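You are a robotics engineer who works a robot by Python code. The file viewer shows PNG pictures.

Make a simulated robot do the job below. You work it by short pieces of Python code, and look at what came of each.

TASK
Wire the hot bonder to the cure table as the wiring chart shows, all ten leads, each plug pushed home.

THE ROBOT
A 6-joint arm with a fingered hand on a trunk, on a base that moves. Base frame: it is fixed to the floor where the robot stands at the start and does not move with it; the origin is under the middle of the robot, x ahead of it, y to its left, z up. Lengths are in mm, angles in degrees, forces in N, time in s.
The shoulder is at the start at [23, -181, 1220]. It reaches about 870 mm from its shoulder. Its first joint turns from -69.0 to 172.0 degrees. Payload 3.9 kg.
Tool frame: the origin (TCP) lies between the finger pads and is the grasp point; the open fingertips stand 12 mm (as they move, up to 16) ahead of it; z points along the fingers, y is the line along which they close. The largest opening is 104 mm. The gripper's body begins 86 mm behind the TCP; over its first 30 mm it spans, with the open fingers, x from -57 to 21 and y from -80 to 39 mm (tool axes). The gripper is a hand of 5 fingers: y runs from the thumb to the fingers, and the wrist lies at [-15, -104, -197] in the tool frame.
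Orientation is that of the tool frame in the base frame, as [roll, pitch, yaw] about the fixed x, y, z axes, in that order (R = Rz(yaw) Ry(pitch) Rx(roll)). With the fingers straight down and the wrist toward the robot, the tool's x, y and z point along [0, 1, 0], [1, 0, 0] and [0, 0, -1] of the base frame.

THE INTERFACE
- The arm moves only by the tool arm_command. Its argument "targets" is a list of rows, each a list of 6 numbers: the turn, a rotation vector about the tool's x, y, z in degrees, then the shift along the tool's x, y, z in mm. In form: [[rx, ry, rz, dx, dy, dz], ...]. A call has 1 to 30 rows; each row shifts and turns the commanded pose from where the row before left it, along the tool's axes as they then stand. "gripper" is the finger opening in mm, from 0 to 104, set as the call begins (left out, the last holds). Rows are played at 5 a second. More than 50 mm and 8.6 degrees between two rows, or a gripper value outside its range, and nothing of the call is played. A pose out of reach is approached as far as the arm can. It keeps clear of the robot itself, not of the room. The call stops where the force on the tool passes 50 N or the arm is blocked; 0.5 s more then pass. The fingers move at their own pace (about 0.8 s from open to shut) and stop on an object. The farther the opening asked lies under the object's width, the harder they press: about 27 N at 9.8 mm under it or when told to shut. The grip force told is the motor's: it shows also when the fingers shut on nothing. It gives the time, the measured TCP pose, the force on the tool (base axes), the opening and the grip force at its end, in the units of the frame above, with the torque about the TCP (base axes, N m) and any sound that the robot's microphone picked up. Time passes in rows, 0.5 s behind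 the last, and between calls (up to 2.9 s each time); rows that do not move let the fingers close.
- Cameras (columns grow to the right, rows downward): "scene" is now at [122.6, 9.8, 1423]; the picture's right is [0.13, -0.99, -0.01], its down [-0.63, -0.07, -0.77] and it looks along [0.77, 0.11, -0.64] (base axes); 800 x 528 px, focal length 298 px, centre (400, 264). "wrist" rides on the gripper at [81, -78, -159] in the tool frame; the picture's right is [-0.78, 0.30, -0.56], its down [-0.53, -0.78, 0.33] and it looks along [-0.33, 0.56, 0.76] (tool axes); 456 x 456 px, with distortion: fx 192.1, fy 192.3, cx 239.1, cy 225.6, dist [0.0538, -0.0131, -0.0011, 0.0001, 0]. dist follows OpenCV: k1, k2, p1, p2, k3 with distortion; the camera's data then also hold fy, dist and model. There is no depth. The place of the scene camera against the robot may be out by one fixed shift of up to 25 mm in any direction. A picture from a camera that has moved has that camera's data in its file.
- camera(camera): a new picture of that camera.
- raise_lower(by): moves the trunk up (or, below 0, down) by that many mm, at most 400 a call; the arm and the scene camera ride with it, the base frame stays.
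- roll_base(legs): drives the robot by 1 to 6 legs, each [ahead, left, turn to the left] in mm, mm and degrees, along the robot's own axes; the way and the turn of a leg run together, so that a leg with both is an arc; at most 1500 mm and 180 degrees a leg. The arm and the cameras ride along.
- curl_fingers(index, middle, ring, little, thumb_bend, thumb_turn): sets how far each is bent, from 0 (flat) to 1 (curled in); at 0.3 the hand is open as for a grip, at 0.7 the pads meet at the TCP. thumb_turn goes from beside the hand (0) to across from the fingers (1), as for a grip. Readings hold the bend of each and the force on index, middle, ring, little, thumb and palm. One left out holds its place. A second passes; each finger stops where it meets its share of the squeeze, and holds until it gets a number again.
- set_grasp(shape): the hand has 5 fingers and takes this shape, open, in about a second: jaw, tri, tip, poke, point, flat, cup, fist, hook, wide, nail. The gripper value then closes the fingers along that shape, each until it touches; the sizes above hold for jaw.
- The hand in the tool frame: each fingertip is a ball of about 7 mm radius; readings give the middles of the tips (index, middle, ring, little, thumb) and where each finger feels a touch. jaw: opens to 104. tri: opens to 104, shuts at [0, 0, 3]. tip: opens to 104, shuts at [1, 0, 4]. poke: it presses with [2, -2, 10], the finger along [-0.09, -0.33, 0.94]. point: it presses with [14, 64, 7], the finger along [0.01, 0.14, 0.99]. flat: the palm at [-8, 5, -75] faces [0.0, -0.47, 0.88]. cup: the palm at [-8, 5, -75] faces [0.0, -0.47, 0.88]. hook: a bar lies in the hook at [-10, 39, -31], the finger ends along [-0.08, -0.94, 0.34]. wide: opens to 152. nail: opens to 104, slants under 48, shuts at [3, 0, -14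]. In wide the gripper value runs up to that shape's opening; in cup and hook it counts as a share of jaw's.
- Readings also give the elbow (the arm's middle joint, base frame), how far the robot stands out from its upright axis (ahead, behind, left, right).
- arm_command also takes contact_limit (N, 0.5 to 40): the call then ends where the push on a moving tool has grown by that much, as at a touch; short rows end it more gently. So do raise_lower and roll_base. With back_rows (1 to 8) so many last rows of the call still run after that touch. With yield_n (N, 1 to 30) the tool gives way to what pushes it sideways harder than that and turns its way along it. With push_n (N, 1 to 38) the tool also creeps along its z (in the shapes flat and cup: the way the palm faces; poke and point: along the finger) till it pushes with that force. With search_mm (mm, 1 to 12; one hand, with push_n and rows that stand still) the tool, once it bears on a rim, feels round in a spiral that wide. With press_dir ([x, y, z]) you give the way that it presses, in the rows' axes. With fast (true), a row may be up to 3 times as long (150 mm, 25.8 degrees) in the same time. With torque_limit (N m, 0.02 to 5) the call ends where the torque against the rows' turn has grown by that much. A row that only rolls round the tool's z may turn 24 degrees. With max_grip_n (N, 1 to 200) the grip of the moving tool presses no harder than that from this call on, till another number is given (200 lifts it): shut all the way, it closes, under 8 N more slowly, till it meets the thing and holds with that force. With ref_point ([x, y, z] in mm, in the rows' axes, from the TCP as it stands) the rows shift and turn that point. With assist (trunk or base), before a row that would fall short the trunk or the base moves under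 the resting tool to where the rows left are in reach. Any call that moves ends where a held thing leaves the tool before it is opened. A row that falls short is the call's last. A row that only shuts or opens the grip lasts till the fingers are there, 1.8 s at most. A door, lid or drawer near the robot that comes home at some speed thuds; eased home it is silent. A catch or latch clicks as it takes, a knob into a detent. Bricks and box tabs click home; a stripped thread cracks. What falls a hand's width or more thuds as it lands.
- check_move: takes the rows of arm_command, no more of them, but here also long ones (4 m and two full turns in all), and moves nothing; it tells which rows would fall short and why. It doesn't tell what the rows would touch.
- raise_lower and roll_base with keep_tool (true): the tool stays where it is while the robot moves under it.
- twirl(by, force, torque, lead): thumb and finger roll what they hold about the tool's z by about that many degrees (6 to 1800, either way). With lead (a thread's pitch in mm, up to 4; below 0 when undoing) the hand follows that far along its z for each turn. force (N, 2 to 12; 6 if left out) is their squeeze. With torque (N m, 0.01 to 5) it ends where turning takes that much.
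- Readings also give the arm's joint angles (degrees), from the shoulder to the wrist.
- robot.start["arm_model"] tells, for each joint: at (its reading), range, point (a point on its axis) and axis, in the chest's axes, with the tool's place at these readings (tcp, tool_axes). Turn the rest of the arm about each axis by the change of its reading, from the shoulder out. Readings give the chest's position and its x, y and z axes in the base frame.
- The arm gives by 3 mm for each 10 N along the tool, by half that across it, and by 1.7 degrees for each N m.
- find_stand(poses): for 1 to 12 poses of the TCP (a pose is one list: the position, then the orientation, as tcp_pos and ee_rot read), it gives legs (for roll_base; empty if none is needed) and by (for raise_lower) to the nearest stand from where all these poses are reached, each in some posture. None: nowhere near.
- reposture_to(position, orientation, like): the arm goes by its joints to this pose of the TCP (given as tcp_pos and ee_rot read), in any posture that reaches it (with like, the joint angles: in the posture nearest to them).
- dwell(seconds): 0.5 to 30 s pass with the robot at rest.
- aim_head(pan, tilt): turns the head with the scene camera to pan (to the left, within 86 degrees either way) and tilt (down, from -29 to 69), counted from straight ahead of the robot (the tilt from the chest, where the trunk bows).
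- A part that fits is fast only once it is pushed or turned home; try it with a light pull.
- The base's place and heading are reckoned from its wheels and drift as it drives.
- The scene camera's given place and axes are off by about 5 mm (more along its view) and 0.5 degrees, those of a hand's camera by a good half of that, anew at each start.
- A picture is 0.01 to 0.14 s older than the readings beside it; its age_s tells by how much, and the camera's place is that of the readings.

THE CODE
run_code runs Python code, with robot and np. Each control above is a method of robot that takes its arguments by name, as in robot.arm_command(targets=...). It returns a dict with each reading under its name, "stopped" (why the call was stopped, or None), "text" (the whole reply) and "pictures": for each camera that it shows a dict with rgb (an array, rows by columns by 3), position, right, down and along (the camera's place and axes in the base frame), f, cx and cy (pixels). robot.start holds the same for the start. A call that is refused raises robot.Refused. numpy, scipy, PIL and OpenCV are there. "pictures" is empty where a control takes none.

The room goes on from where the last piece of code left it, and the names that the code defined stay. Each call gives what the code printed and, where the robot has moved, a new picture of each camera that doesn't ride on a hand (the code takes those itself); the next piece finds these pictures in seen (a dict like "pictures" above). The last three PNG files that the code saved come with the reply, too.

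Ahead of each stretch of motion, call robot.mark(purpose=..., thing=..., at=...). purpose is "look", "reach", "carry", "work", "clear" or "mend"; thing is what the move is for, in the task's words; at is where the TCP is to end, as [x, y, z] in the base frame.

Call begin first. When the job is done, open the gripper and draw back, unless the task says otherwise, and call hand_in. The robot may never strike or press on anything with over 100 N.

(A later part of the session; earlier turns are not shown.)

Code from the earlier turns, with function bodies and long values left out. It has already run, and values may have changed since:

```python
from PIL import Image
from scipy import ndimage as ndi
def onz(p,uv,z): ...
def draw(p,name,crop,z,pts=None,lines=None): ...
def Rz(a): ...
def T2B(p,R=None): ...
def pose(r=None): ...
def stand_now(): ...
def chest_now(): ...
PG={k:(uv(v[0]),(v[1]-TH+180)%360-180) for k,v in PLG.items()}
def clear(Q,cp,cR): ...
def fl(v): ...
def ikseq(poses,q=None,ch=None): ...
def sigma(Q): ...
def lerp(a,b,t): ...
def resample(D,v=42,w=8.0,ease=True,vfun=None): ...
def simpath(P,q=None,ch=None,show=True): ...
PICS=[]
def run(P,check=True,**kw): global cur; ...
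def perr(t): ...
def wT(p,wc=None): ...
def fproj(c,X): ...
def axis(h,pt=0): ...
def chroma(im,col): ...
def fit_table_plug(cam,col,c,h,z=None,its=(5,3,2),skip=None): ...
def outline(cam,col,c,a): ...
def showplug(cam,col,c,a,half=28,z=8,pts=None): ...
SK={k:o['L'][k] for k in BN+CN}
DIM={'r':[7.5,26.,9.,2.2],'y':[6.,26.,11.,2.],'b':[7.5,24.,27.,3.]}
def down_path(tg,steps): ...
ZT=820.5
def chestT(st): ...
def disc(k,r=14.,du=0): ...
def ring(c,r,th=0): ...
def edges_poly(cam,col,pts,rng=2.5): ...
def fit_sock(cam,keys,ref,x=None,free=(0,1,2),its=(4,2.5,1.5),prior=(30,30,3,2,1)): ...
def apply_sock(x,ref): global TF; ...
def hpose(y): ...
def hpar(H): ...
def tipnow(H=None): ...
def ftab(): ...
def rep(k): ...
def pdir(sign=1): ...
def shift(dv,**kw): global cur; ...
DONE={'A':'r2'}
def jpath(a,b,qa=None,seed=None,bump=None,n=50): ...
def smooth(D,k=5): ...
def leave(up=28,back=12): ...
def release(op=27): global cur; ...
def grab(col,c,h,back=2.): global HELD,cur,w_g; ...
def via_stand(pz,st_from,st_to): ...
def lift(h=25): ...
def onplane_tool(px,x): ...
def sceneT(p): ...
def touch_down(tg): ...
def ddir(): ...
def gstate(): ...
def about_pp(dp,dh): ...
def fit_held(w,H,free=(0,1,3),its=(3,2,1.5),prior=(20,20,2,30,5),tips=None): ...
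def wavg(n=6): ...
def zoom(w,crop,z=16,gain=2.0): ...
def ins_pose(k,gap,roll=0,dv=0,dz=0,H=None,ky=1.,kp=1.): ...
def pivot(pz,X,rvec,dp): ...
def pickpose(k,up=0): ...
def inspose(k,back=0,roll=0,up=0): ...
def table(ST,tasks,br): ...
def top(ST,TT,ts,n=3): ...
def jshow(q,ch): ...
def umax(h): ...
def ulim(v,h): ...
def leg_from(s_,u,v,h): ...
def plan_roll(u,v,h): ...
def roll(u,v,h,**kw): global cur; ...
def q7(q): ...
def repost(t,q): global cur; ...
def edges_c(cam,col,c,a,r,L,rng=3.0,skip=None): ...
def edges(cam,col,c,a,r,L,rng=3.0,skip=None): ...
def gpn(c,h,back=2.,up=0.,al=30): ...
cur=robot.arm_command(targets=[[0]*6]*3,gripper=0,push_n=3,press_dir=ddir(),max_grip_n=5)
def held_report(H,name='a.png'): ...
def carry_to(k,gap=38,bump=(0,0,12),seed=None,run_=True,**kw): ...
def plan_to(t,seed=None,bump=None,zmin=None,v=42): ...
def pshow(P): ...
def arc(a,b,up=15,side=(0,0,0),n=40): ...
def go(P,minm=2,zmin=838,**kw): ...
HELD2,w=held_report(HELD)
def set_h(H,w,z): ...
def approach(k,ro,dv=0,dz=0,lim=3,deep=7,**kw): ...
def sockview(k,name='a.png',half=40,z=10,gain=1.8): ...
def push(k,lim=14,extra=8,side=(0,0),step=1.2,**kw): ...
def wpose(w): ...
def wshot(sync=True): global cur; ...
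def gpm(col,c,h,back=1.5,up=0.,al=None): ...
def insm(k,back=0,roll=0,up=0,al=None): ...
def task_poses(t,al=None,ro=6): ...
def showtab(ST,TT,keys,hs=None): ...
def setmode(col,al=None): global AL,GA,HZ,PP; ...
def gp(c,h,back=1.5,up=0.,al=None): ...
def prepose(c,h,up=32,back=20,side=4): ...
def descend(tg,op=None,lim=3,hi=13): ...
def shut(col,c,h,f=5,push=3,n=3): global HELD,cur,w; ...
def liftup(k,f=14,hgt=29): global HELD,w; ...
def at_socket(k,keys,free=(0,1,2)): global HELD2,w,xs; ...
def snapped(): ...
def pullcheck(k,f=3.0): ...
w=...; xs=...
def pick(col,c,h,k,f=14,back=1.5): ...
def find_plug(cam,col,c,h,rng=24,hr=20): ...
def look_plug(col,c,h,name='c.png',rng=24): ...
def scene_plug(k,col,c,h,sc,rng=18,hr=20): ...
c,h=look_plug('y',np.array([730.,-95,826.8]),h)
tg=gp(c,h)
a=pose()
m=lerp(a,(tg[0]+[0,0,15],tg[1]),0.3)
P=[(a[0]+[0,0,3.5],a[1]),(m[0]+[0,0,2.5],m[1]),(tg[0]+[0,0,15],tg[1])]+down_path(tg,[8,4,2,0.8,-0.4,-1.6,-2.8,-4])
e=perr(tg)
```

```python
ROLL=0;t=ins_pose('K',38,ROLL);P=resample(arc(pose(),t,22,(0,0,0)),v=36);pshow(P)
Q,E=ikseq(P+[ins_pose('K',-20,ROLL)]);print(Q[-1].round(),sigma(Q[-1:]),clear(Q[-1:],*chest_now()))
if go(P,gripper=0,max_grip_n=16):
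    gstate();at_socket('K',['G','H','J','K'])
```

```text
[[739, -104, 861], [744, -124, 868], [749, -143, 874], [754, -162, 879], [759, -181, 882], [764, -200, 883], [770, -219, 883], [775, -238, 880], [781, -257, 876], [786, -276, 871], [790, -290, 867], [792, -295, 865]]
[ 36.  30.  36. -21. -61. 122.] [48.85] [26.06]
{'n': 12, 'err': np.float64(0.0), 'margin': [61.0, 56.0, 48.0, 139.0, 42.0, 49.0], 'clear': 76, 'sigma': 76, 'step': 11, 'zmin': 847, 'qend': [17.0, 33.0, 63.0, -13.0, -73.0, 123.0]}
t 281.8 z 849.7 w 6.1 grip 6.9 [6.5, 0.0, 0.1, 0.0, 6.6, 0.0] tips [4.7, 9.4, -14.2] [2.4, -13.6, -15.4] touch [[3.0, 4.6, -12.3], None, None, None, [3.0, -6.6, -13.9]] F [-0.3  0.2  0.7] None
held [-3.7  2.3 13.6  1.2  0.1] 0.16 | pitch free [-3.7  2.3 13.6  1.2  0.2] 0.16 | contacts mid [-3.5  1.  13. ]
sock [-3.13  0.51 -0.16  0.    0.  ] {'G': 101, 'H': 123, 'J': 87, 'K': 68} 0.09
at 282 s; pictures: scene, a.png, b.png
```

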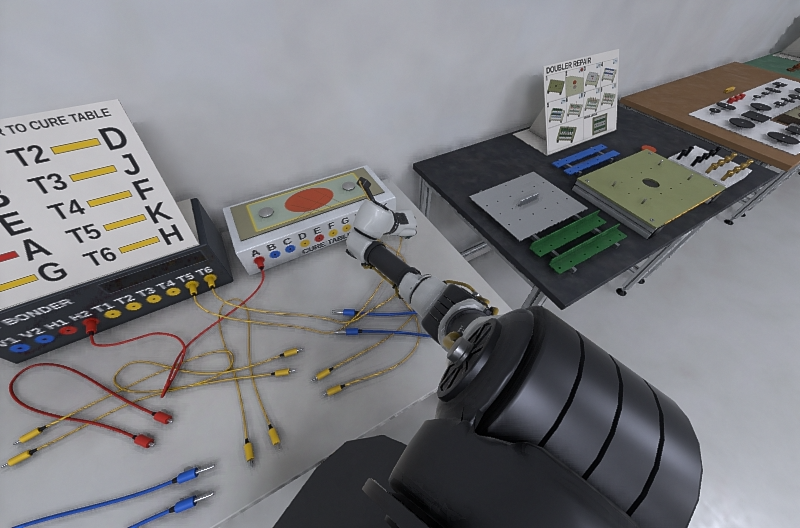

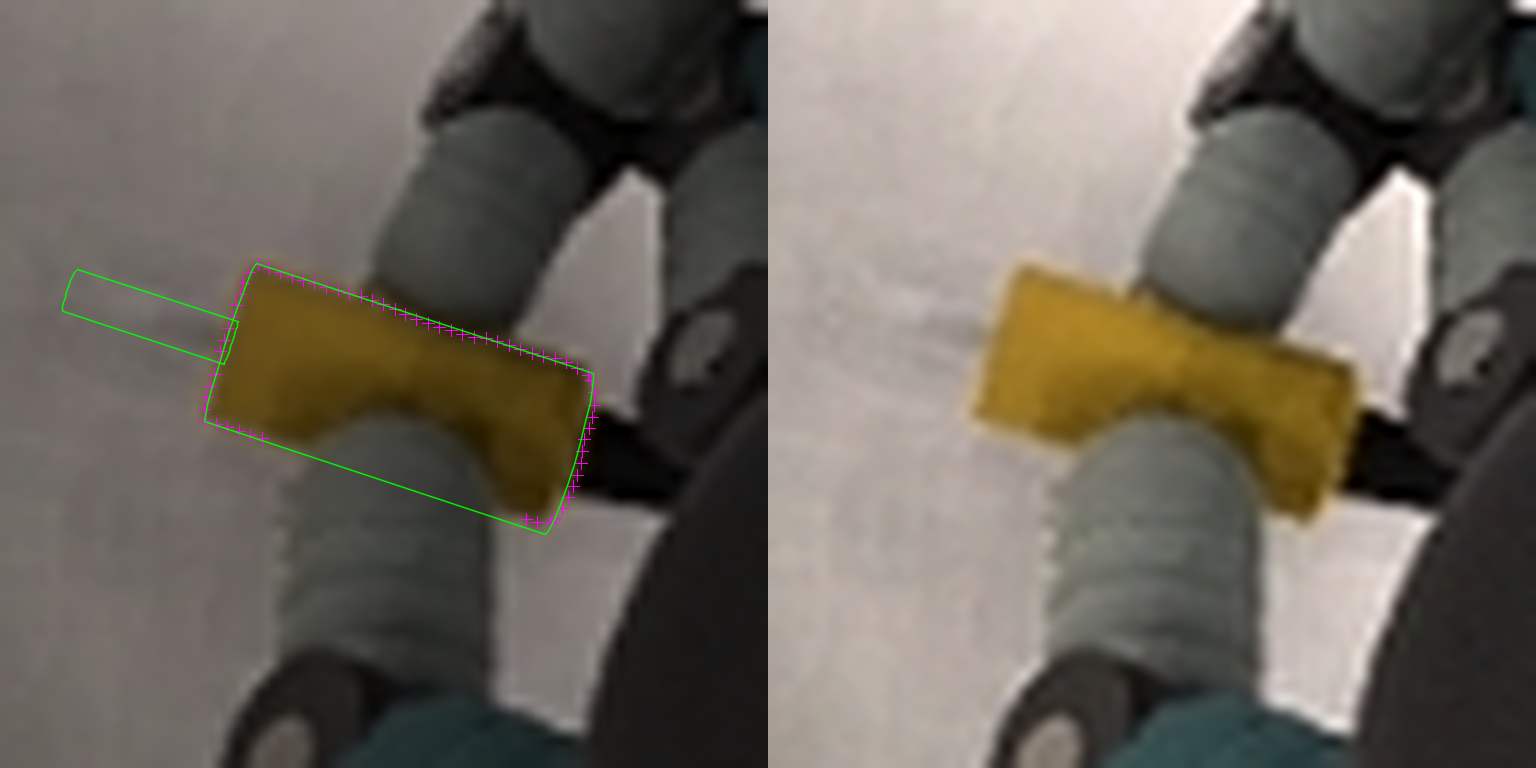

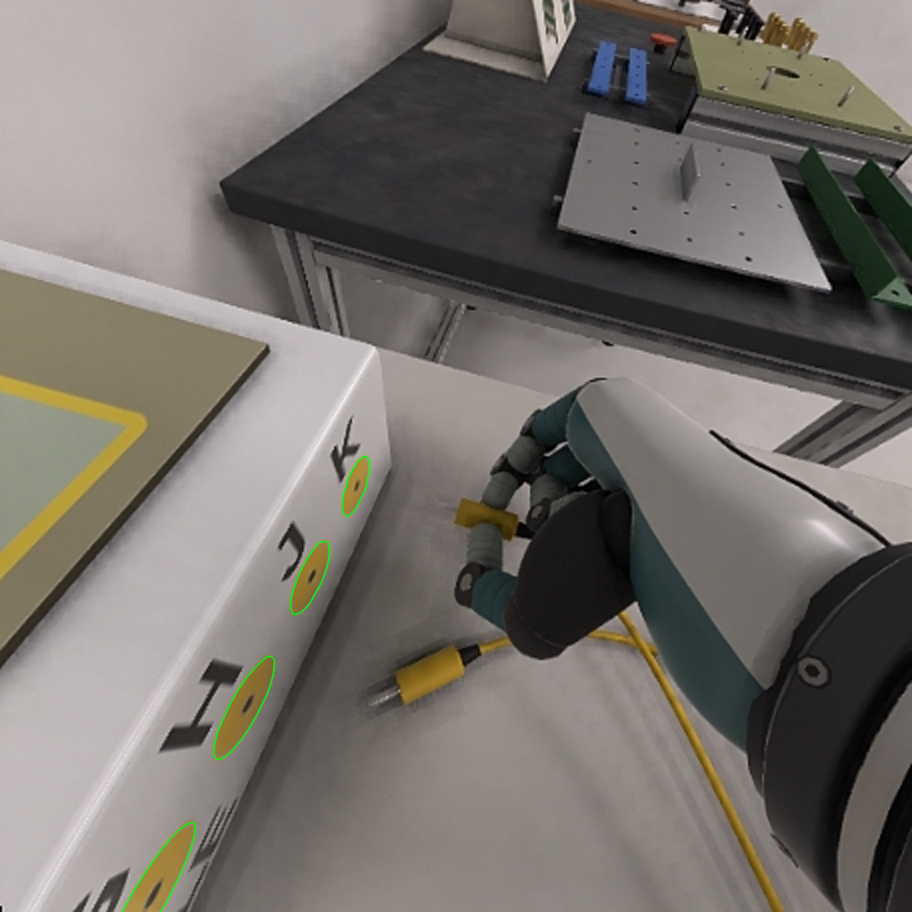

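```python
r_=find_plug(wT(w),'y',*PG['yf1']);print(r_);PG['yf1']=r_[:2]
HELD=set_h(HELD2,w,11.5)
approach('K',ROLL,dz=1.2,deep=9);gstate();w=sockview('K',gain=1.3);rep('K')
```

```text
(array([ 802.23, -233.15,  826.8 ]), np.float64(37.436378693633856), 0.08755998626236305, 0.9897959183673469)
held [-3.6  1.3 11.5  1.5  0.1]
STOP stopped in row 13: the force on the tool changed by as much as was asked; the commanded pose now lies on the row's line, as far along as the tool got
tip-socket [ 3.1 -1.   0.5] F [-0.4 -2.   0.1] w 6.0 touch [[5.0, 5.1, -10.9], [2.9, -7.0, -14.0]] ["stopped in row 13: the force on the tool changed by as much as was asked; the commanded pose now lies on the row's line, as far along as the tool got"]
t 285.3 z 853.8 w 6.0 grip 11.8 [10.6, 0.1, 0.1, 0.0, 9.3, 0.0] tips [5.6, 9.9, -12.9] [1.7, -11.8, -15.5] touch [[5.0, 5.1, -10.9], None, None, None, [2.9, -7.0, -14.0]] F [-0.4 -2.   0.1] stopped in row 13: the force on the tool changed by as much as was asked; the commanded pose now lies on the row's line, as far along as the tool got
tip-socket [ 4.2 -1.3  0.9] F [-0.4 -2.   0.1] w 6.0 touch [[5.0, 5.1, -10.9], [2.9, -7.0, -14.0]] ["stopped in row 13: the force on the tool changed by as much as was asked; the commanded pose now lies on the row's line, as far along as the tool got"]
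at 285 s; pictures: scene, a.png
```

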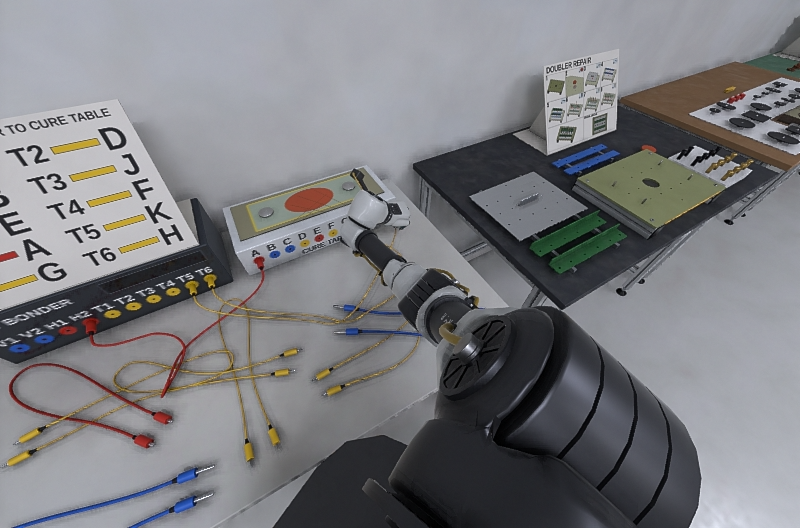

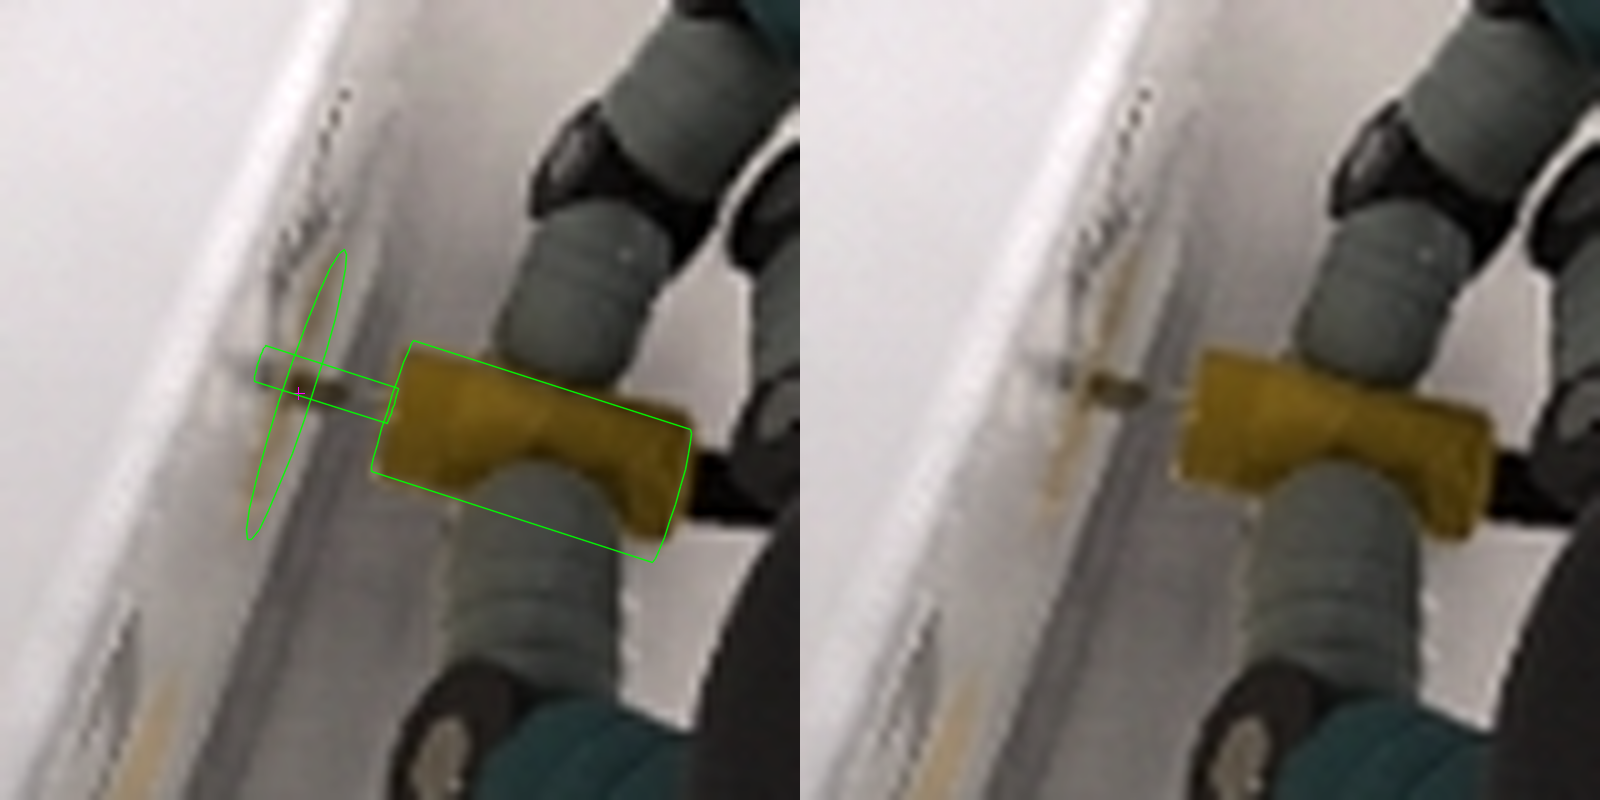

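```python
H1,y1,e1,_=fit_held(w,HELD,its=(2.5,1.5));print(y1.round(1),e1)
def realign(k,H1,dlat=(0,0),adv=0.6):
    """turn the hand about the pin tip so the plug axis (as seen) is normal to the panel"""
    global HELD
    HELD=H1;p,R=pose();a=R@H1['a'];yaw=np.degrees(np.arctan2(a[1],a[0]));X=tipnow();print('yaw',round(yaw,1),'tip',(X-SK[k]).round(1))
    return [pivot((p,R),X,[0,0,-yaw*f],[adv*f,dlat[0]*f,dlat[1]*f]) for f in (0.5,1)]
P=realign('K',H1,(-0.8,0));P+=[(P[-1][0]+[1.2*i,0,0],P[-1][1]) for i in range(1,8)]
run(P,contact_limit=6);rep('K');gstate();w=sockview('K',gain=1.3)
```

```text
[-3.6  1.  11.5  5.8  0.1] 0.09065757987110601
yaw 4.2 tip [4.2 0.4 0.9]
STOP stopped in row 9: the force on the tool changed by as much as was asked; the commanded pose now lies on the row's line, as far along as the tool got
tip-socket [ 8.9  0.1 -0.6] F [-3.2  0.5  0. ] w 6.0 touch [[4.1, 5.3, -11.8], [2.4, -7.2, -13.4]] ["stopped in row 9: the force on the tool changed by as much as was asked; the commanded pose now lies on the row's line, as far along as the tool got"]
t 287.6 z 852.7 w 6.0 grip 16.2 [14.8, 0.1, 0.0, 0.0, 13.9, 0.1] tips [4.2, 9.5, -12.9] [1.7, -11.8, -15.5] touch [[4.1, 5.3, -11.8], None, None, None, [2.4, -7.2, -13.4]] F [-3.2  0.5  0. ] stopped in row 9: the force on the tool changed by as much as was asked; the commanded pose now lies on the row's line, as far along as the tool got
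at 288 s; pictures: scene, a.png
```

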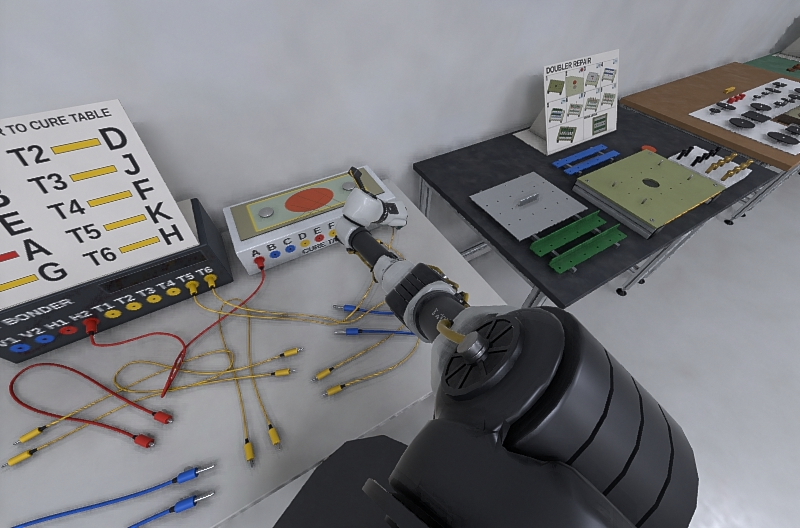

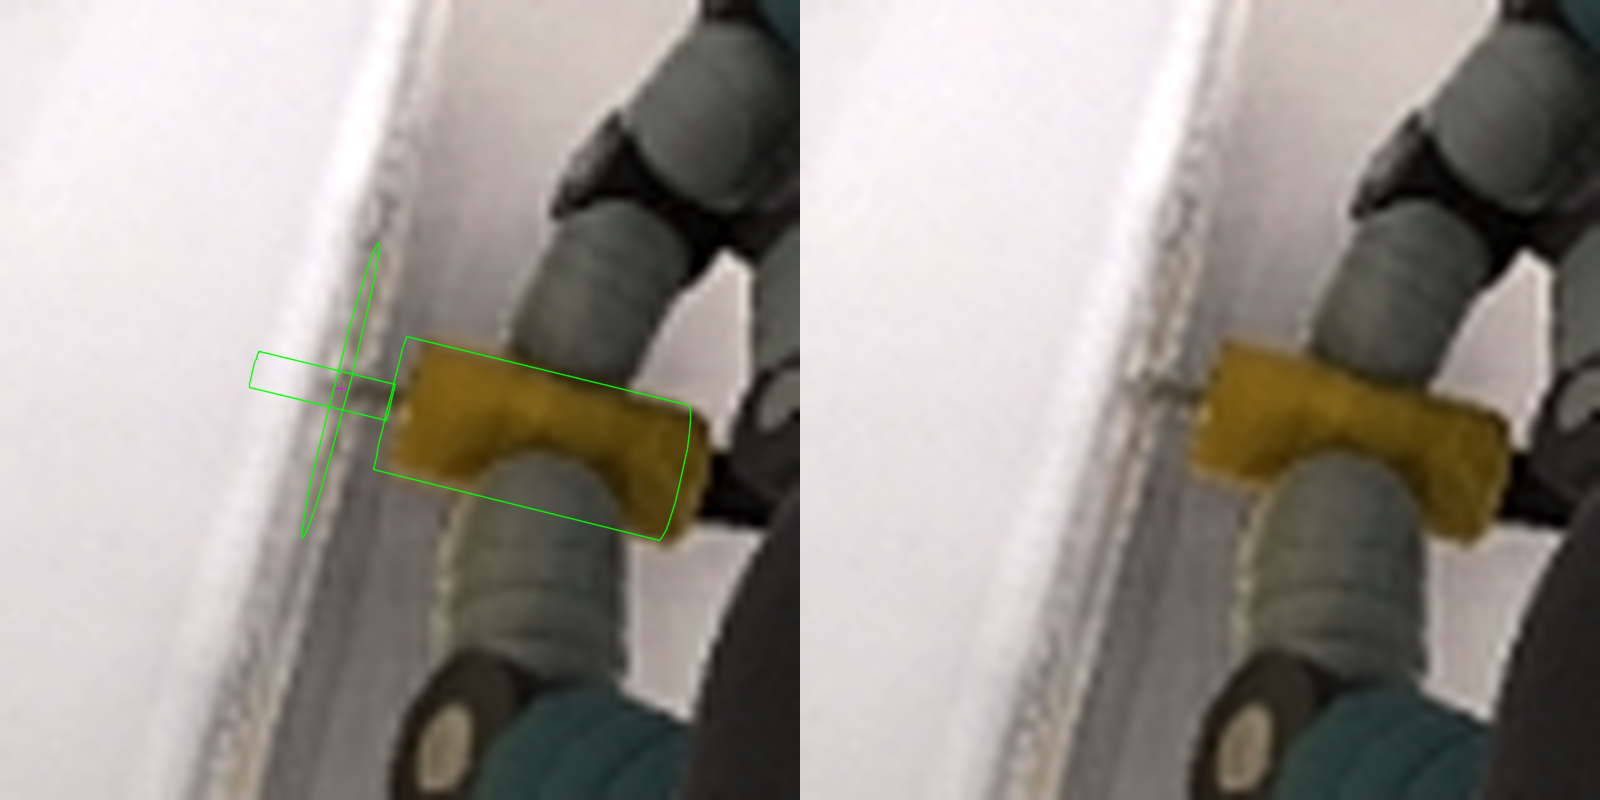

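```python
def seat(k,lead,lim=15,extra=9,gain=1.3):
    global w
    F=ftab();push(k,lim=lim,extra=extra,side=(np.clip(F[1]*0.6,-1.5,1.5),np.clip(F[2]*0.6,-1.5,1.5)));gstate();sn=snapped()
    if sn:
        ok=pullcheck(k)
        if ok: DONE[k]=lead
        print('holds',ok)
    w=sockview(k,gain=gain);return k in DONE
seat('K','ye')
```

```text
tip-socket [16.2 -0.3  0.3] F [-7.5  1.5  1.1] w 6.0 touch [[3.8, 5.1, -12.0], [1.3, -7.8, -12.8]] ['heard: snap', "stopped in row 12: the force on the tool changed by as much as was asked; the commanded pose now lies on the row's line, as far along as the tool got"]
t 290.9 z 853.7 w 6.0 grip 16.0 [16.3, 0.0, 0.1, 0.0, 16.2, 0.0] tips [4.4, 9.1, -13.9] [0.9, -11.8, -15.5] touch [[3.8, 5.1, -12.0], None, None, None, [1.3, -7.8, -12.8]] F [-7.5  1.5  1.1] stopped in row 12: the force on the tool changed by as much as was asked; the commanded pose now lies on the row's line, as far along as the tool got
pull: from 7.5 to 3.8 moved -3.9 of 6.7
tip-socket [12.3  1.2  2.2] F [ 3.8 -0.4 -0.7] w 5.6 touch [[3.5, 4.8, -12.2], [2.1, -6.8, -12.8]] []
holds True
at 292 s; pictures: scene, a.png
```

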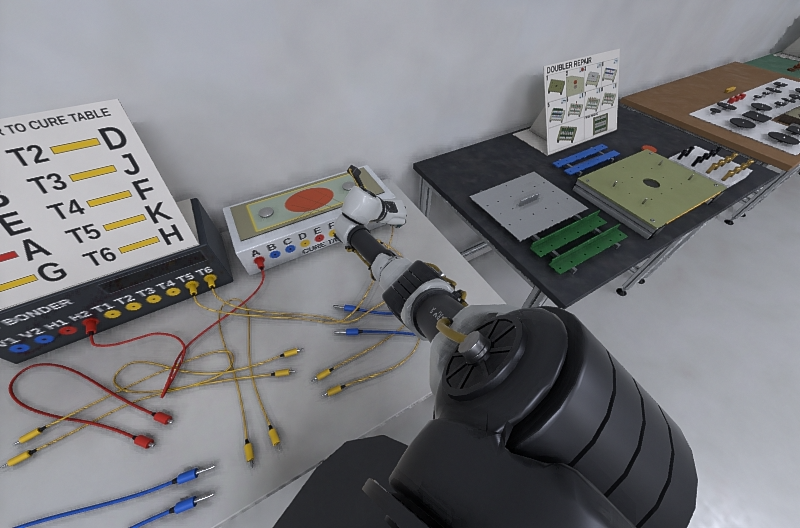

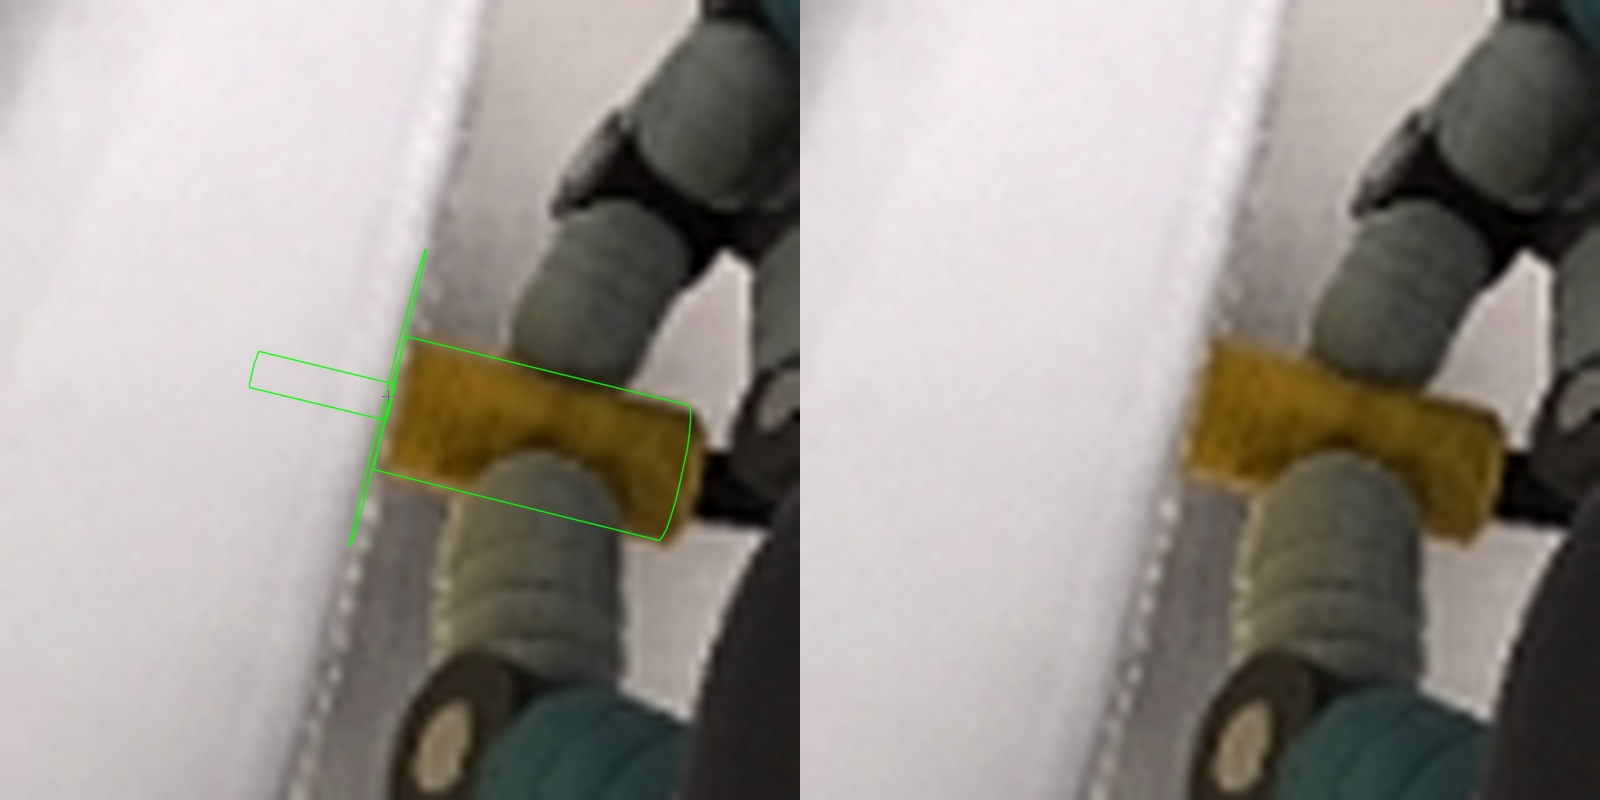

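```python
def to_plug(name,col,up=32,via_up=10,side=(0,0,0),op=23,rel=True,back=20,lv=(26,14),v=42):
    global c,h
    c,h=PG[name];t=prepose(c,h,up=up,back=back)
    D,a,qa=leave(*lv);P=resample(smooth(D+arc(a,t,via_up,side)[1:],6),v=v);Q,inf=simpath(P+[gp(c,h)],show=False);assert min(inf['margin'])>2 and inf['err']<0.6 and inf['clear']>3,inf
    if rel: release(op)
    robot.mark(purpose='reach',thing={'y':'yellow','r':'red','b':'blue'}[col]+' lead plug',at=fl(T2B(gp(c,h)[0])))
    D,a,qa=leave(*lv);P=resample(smooth(D+arc(a,t,via_up,side)[1:],6),v=v);pshow(P);assert go(P)
    c,h=look_plug(col,c,h)
to_plug('yf1','y',up=36,via_up=6)
```

```text
[[830, -292, 887], [820, -285, 893], [813, -276, 890], [805, -268, 885], [798, -259, 879], [791, -251, 872], [786, -245, 866], [784, -242, 864]]
{'n': 8, 'err': np.float64(0.0), 'margin': [65.0, 54.0, 51.0, 147.0, 42.0, 51.0], 'clear': 51, 'sigma': 71, 'step': 10, 'zmin': 849, 'qend': [-1.0, 42.0, 82.0, 6.0, -51.0, 98.0]}
plug [ 801.2 -234.3  826.8] 36.8 res 0.1 frac 1.0 moved [-1.1 -1.1]
at 296 s; pictures: scene, c.png
```

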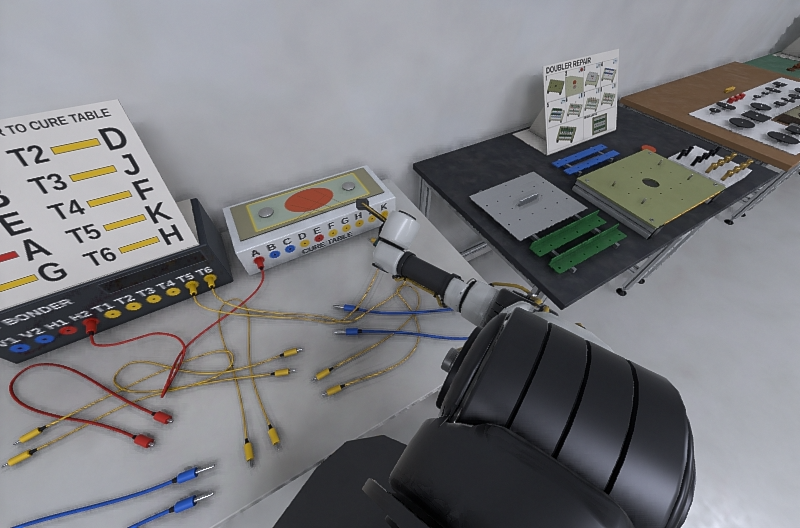

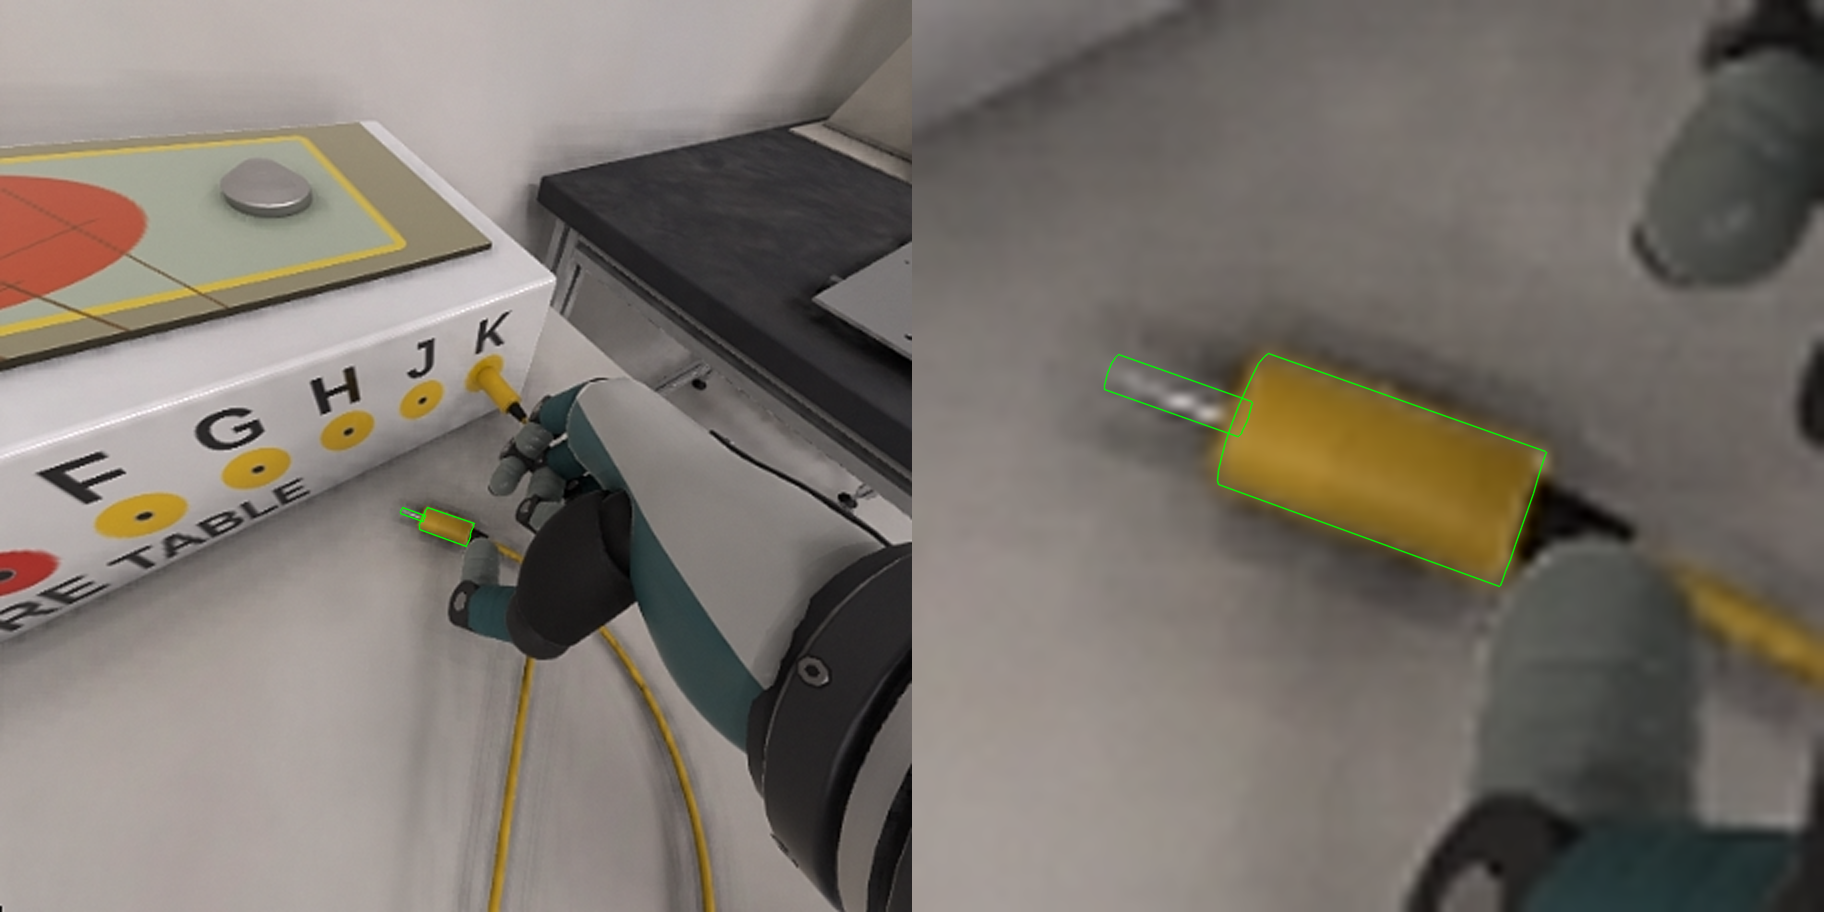

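```python
cam=wT(PICS[-1]);print([onz(cam,px,z).round() for px in((265,330),(248,450)) for z in(825,845)])
pick('y',c,h,'H')
```

```text
[array([ 725., -232.,  825.]), array([ 726., -227.,  845.]), array([ 676., -176.,  825.]), array([ 683., -176.,  845.])]
STOP stopped in row 8: the force on the tool changed by as much as was asked; the commanded pose now lies on the row's line, as far along as the tool got
down: err (array([ 1.2, -1. ,  3.1]), array([-0.1, -0.2,  0.7])) tips z [829.7 831. ] None
early touch
at 299 s; pictures: scene
```

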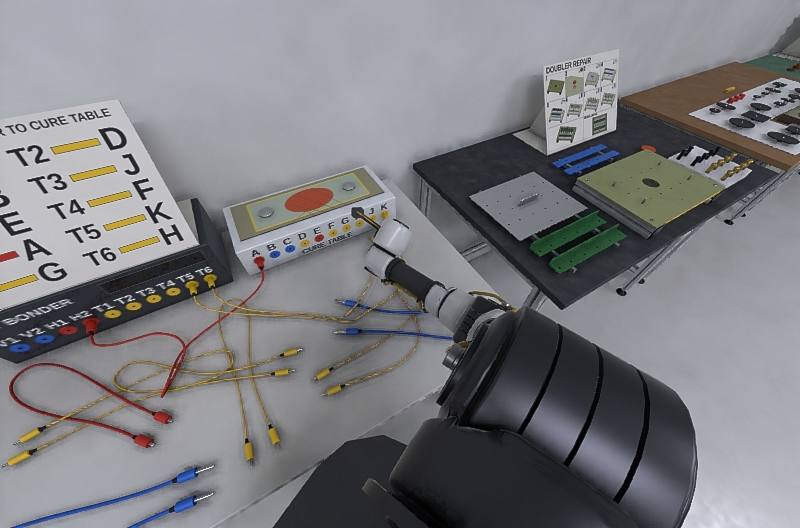

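```python
gstate();print(cur['moment'],cur['finger forces']);w=wshot();print(perr(gp(c,h)))
Image.fromarray(np.hstack([draw(wT(w),None,(0,0,456,456),2,None,outline(wT(w),'y',c,axis(h))),zoom(w,(215,160,329,274),8,1.4)])).save('a.png')
```

```text
t 299.1 z 816.4 w 23.6 grip 0.0 [0.0, 0.0, 0.0, 0.1, 0.0, 0.0] tips [1.4, 19.3, -14.3] [2.0, -20.3, -15.5] touch None F [ 1.1 -0.   2. ] stopped in row 8: the force on the tool changed by as much as was asked; the commanded pose now lies on the row's line, as far along as the tool got
[-0.08, -0.01, 0.02] [0.0, 0.0, 0.0, 0.1, 0.0, 0.0]
(array([1.5, 0.1, 2.4]), array([-0.2, -0.1,  0.6]))
at 299 s; pictures: a.png
```

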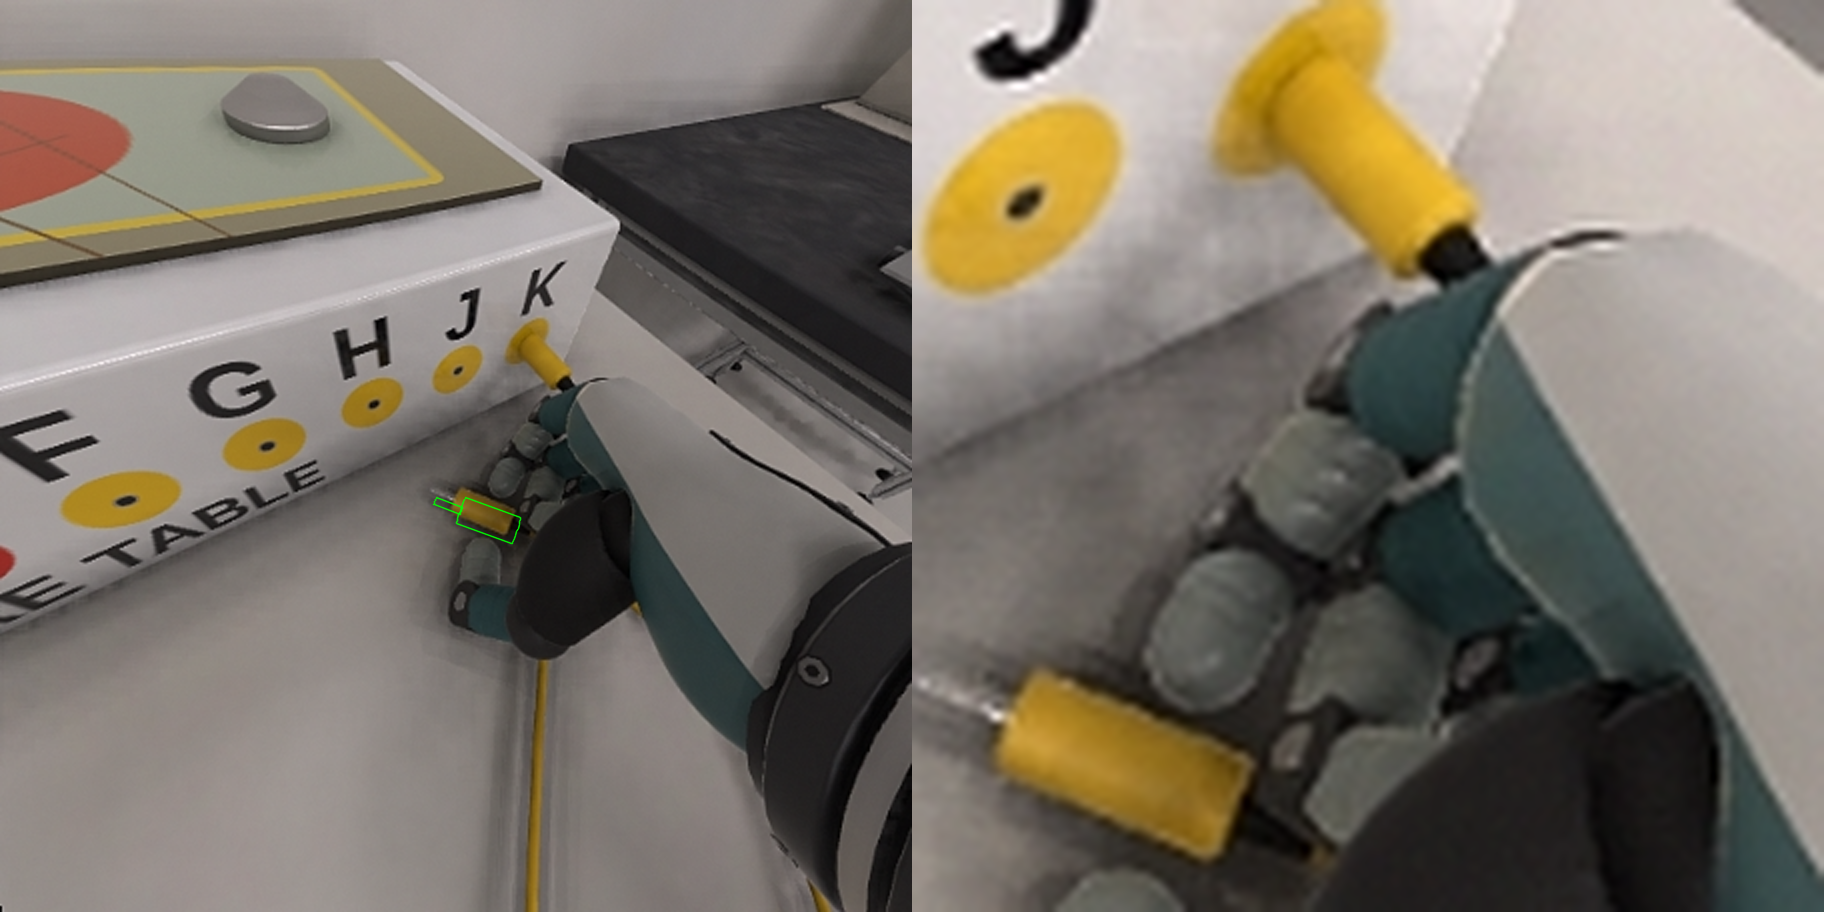

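```python
c,h=look_plug('y',c,h,rng=8);tg=gp(c,h);a=pose()
P=[lerp(a,(tg[0]+[0,0,1.2],tg[1]),0.5),(tg[0]+[0,0,1.2],tg[1])]+down_path(tg,[0.2,-0.8,-1.8,-2.8]);run(P,contact_limit=3);gstate();print(perr(tg))
if cur.get('touch'):
    F=ftab()[2];shut('y',c,h,push=max(3,round(F+1.5)))
    if cur['gripper_force']>3.5 and cur['width']>5: liftup('H')
```

```text
plug [ 806.  -234.8  826.8] 33.3 res 0.1 frac 0.99 moved [ 4.9 -0.6]
STOP stopped in row 5: the force on the tool changed by as much as was asked; the commanded pose now lies on the row's line, as far along as the tool got
t 300.6 z 814.6 w 23.7 grip 0.1 [0.0, 0.1, 0.1, 0.1, 0.9, 0.0] tips [1.4, 19.3, -14.3] [2.0, -20.3, -15.5] touch [None, None, None, None, [-0.9, -22.7, -7.5]] F [ 0.1 -1.2  2.3] stopped in row 5: the force on the tool changed by as much as was asked; the commanded pose now lies on the row's line, as far along as the tool got
(array([-1. , -0.4,  1.3]), array([ 0.1, -0. , -0.2]))
t 302.8 z 814.9 w 7.3 grip 5.0 [5.4, 0.0, 0.0, 0.0, 6.0, 0.0] tips [3.6, 9.3, -14.3] [3.4, -13.3, -14.6] touch [[3.8, 5.4, -13.4], None, None, None, [2.2, -8.3, -13.8]] F [ 0.6 -1.1  3.4] None
expected [-2.3 -0.6 11.9  0.1 -0.2]
held [-1.5  1.2 11.9  2.1 -0.2] 0.13 | pitch free [-1.5  1.2 11.9  2.2 -0. ] 0.12 | contacts mid [-3.7  1.5 13.4]
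t 304.0 z 842.1 w 6.3 grip 6.2 [6.6, 0.1, 0.1, 0.0, 6.5, 0.1] tips [3.6, 9.3, -14.3] [3.4, -13.3, -14.6] touch [[3.9, 4.5, -13.1], None, None, None, [2.5, -6.7, -14.0]] F [-0.2  0.5  0.1] None
held [-1.4  1.5 11.9  2.3 -0.2] 0.14 | pitch free [-1.5  1.5 11.9  2.1 -0.6] 0.13 | contacts mid [-3.5  1.1 13.5]
at 304 s; pictures: scene, c.png, b.png, a.png
```

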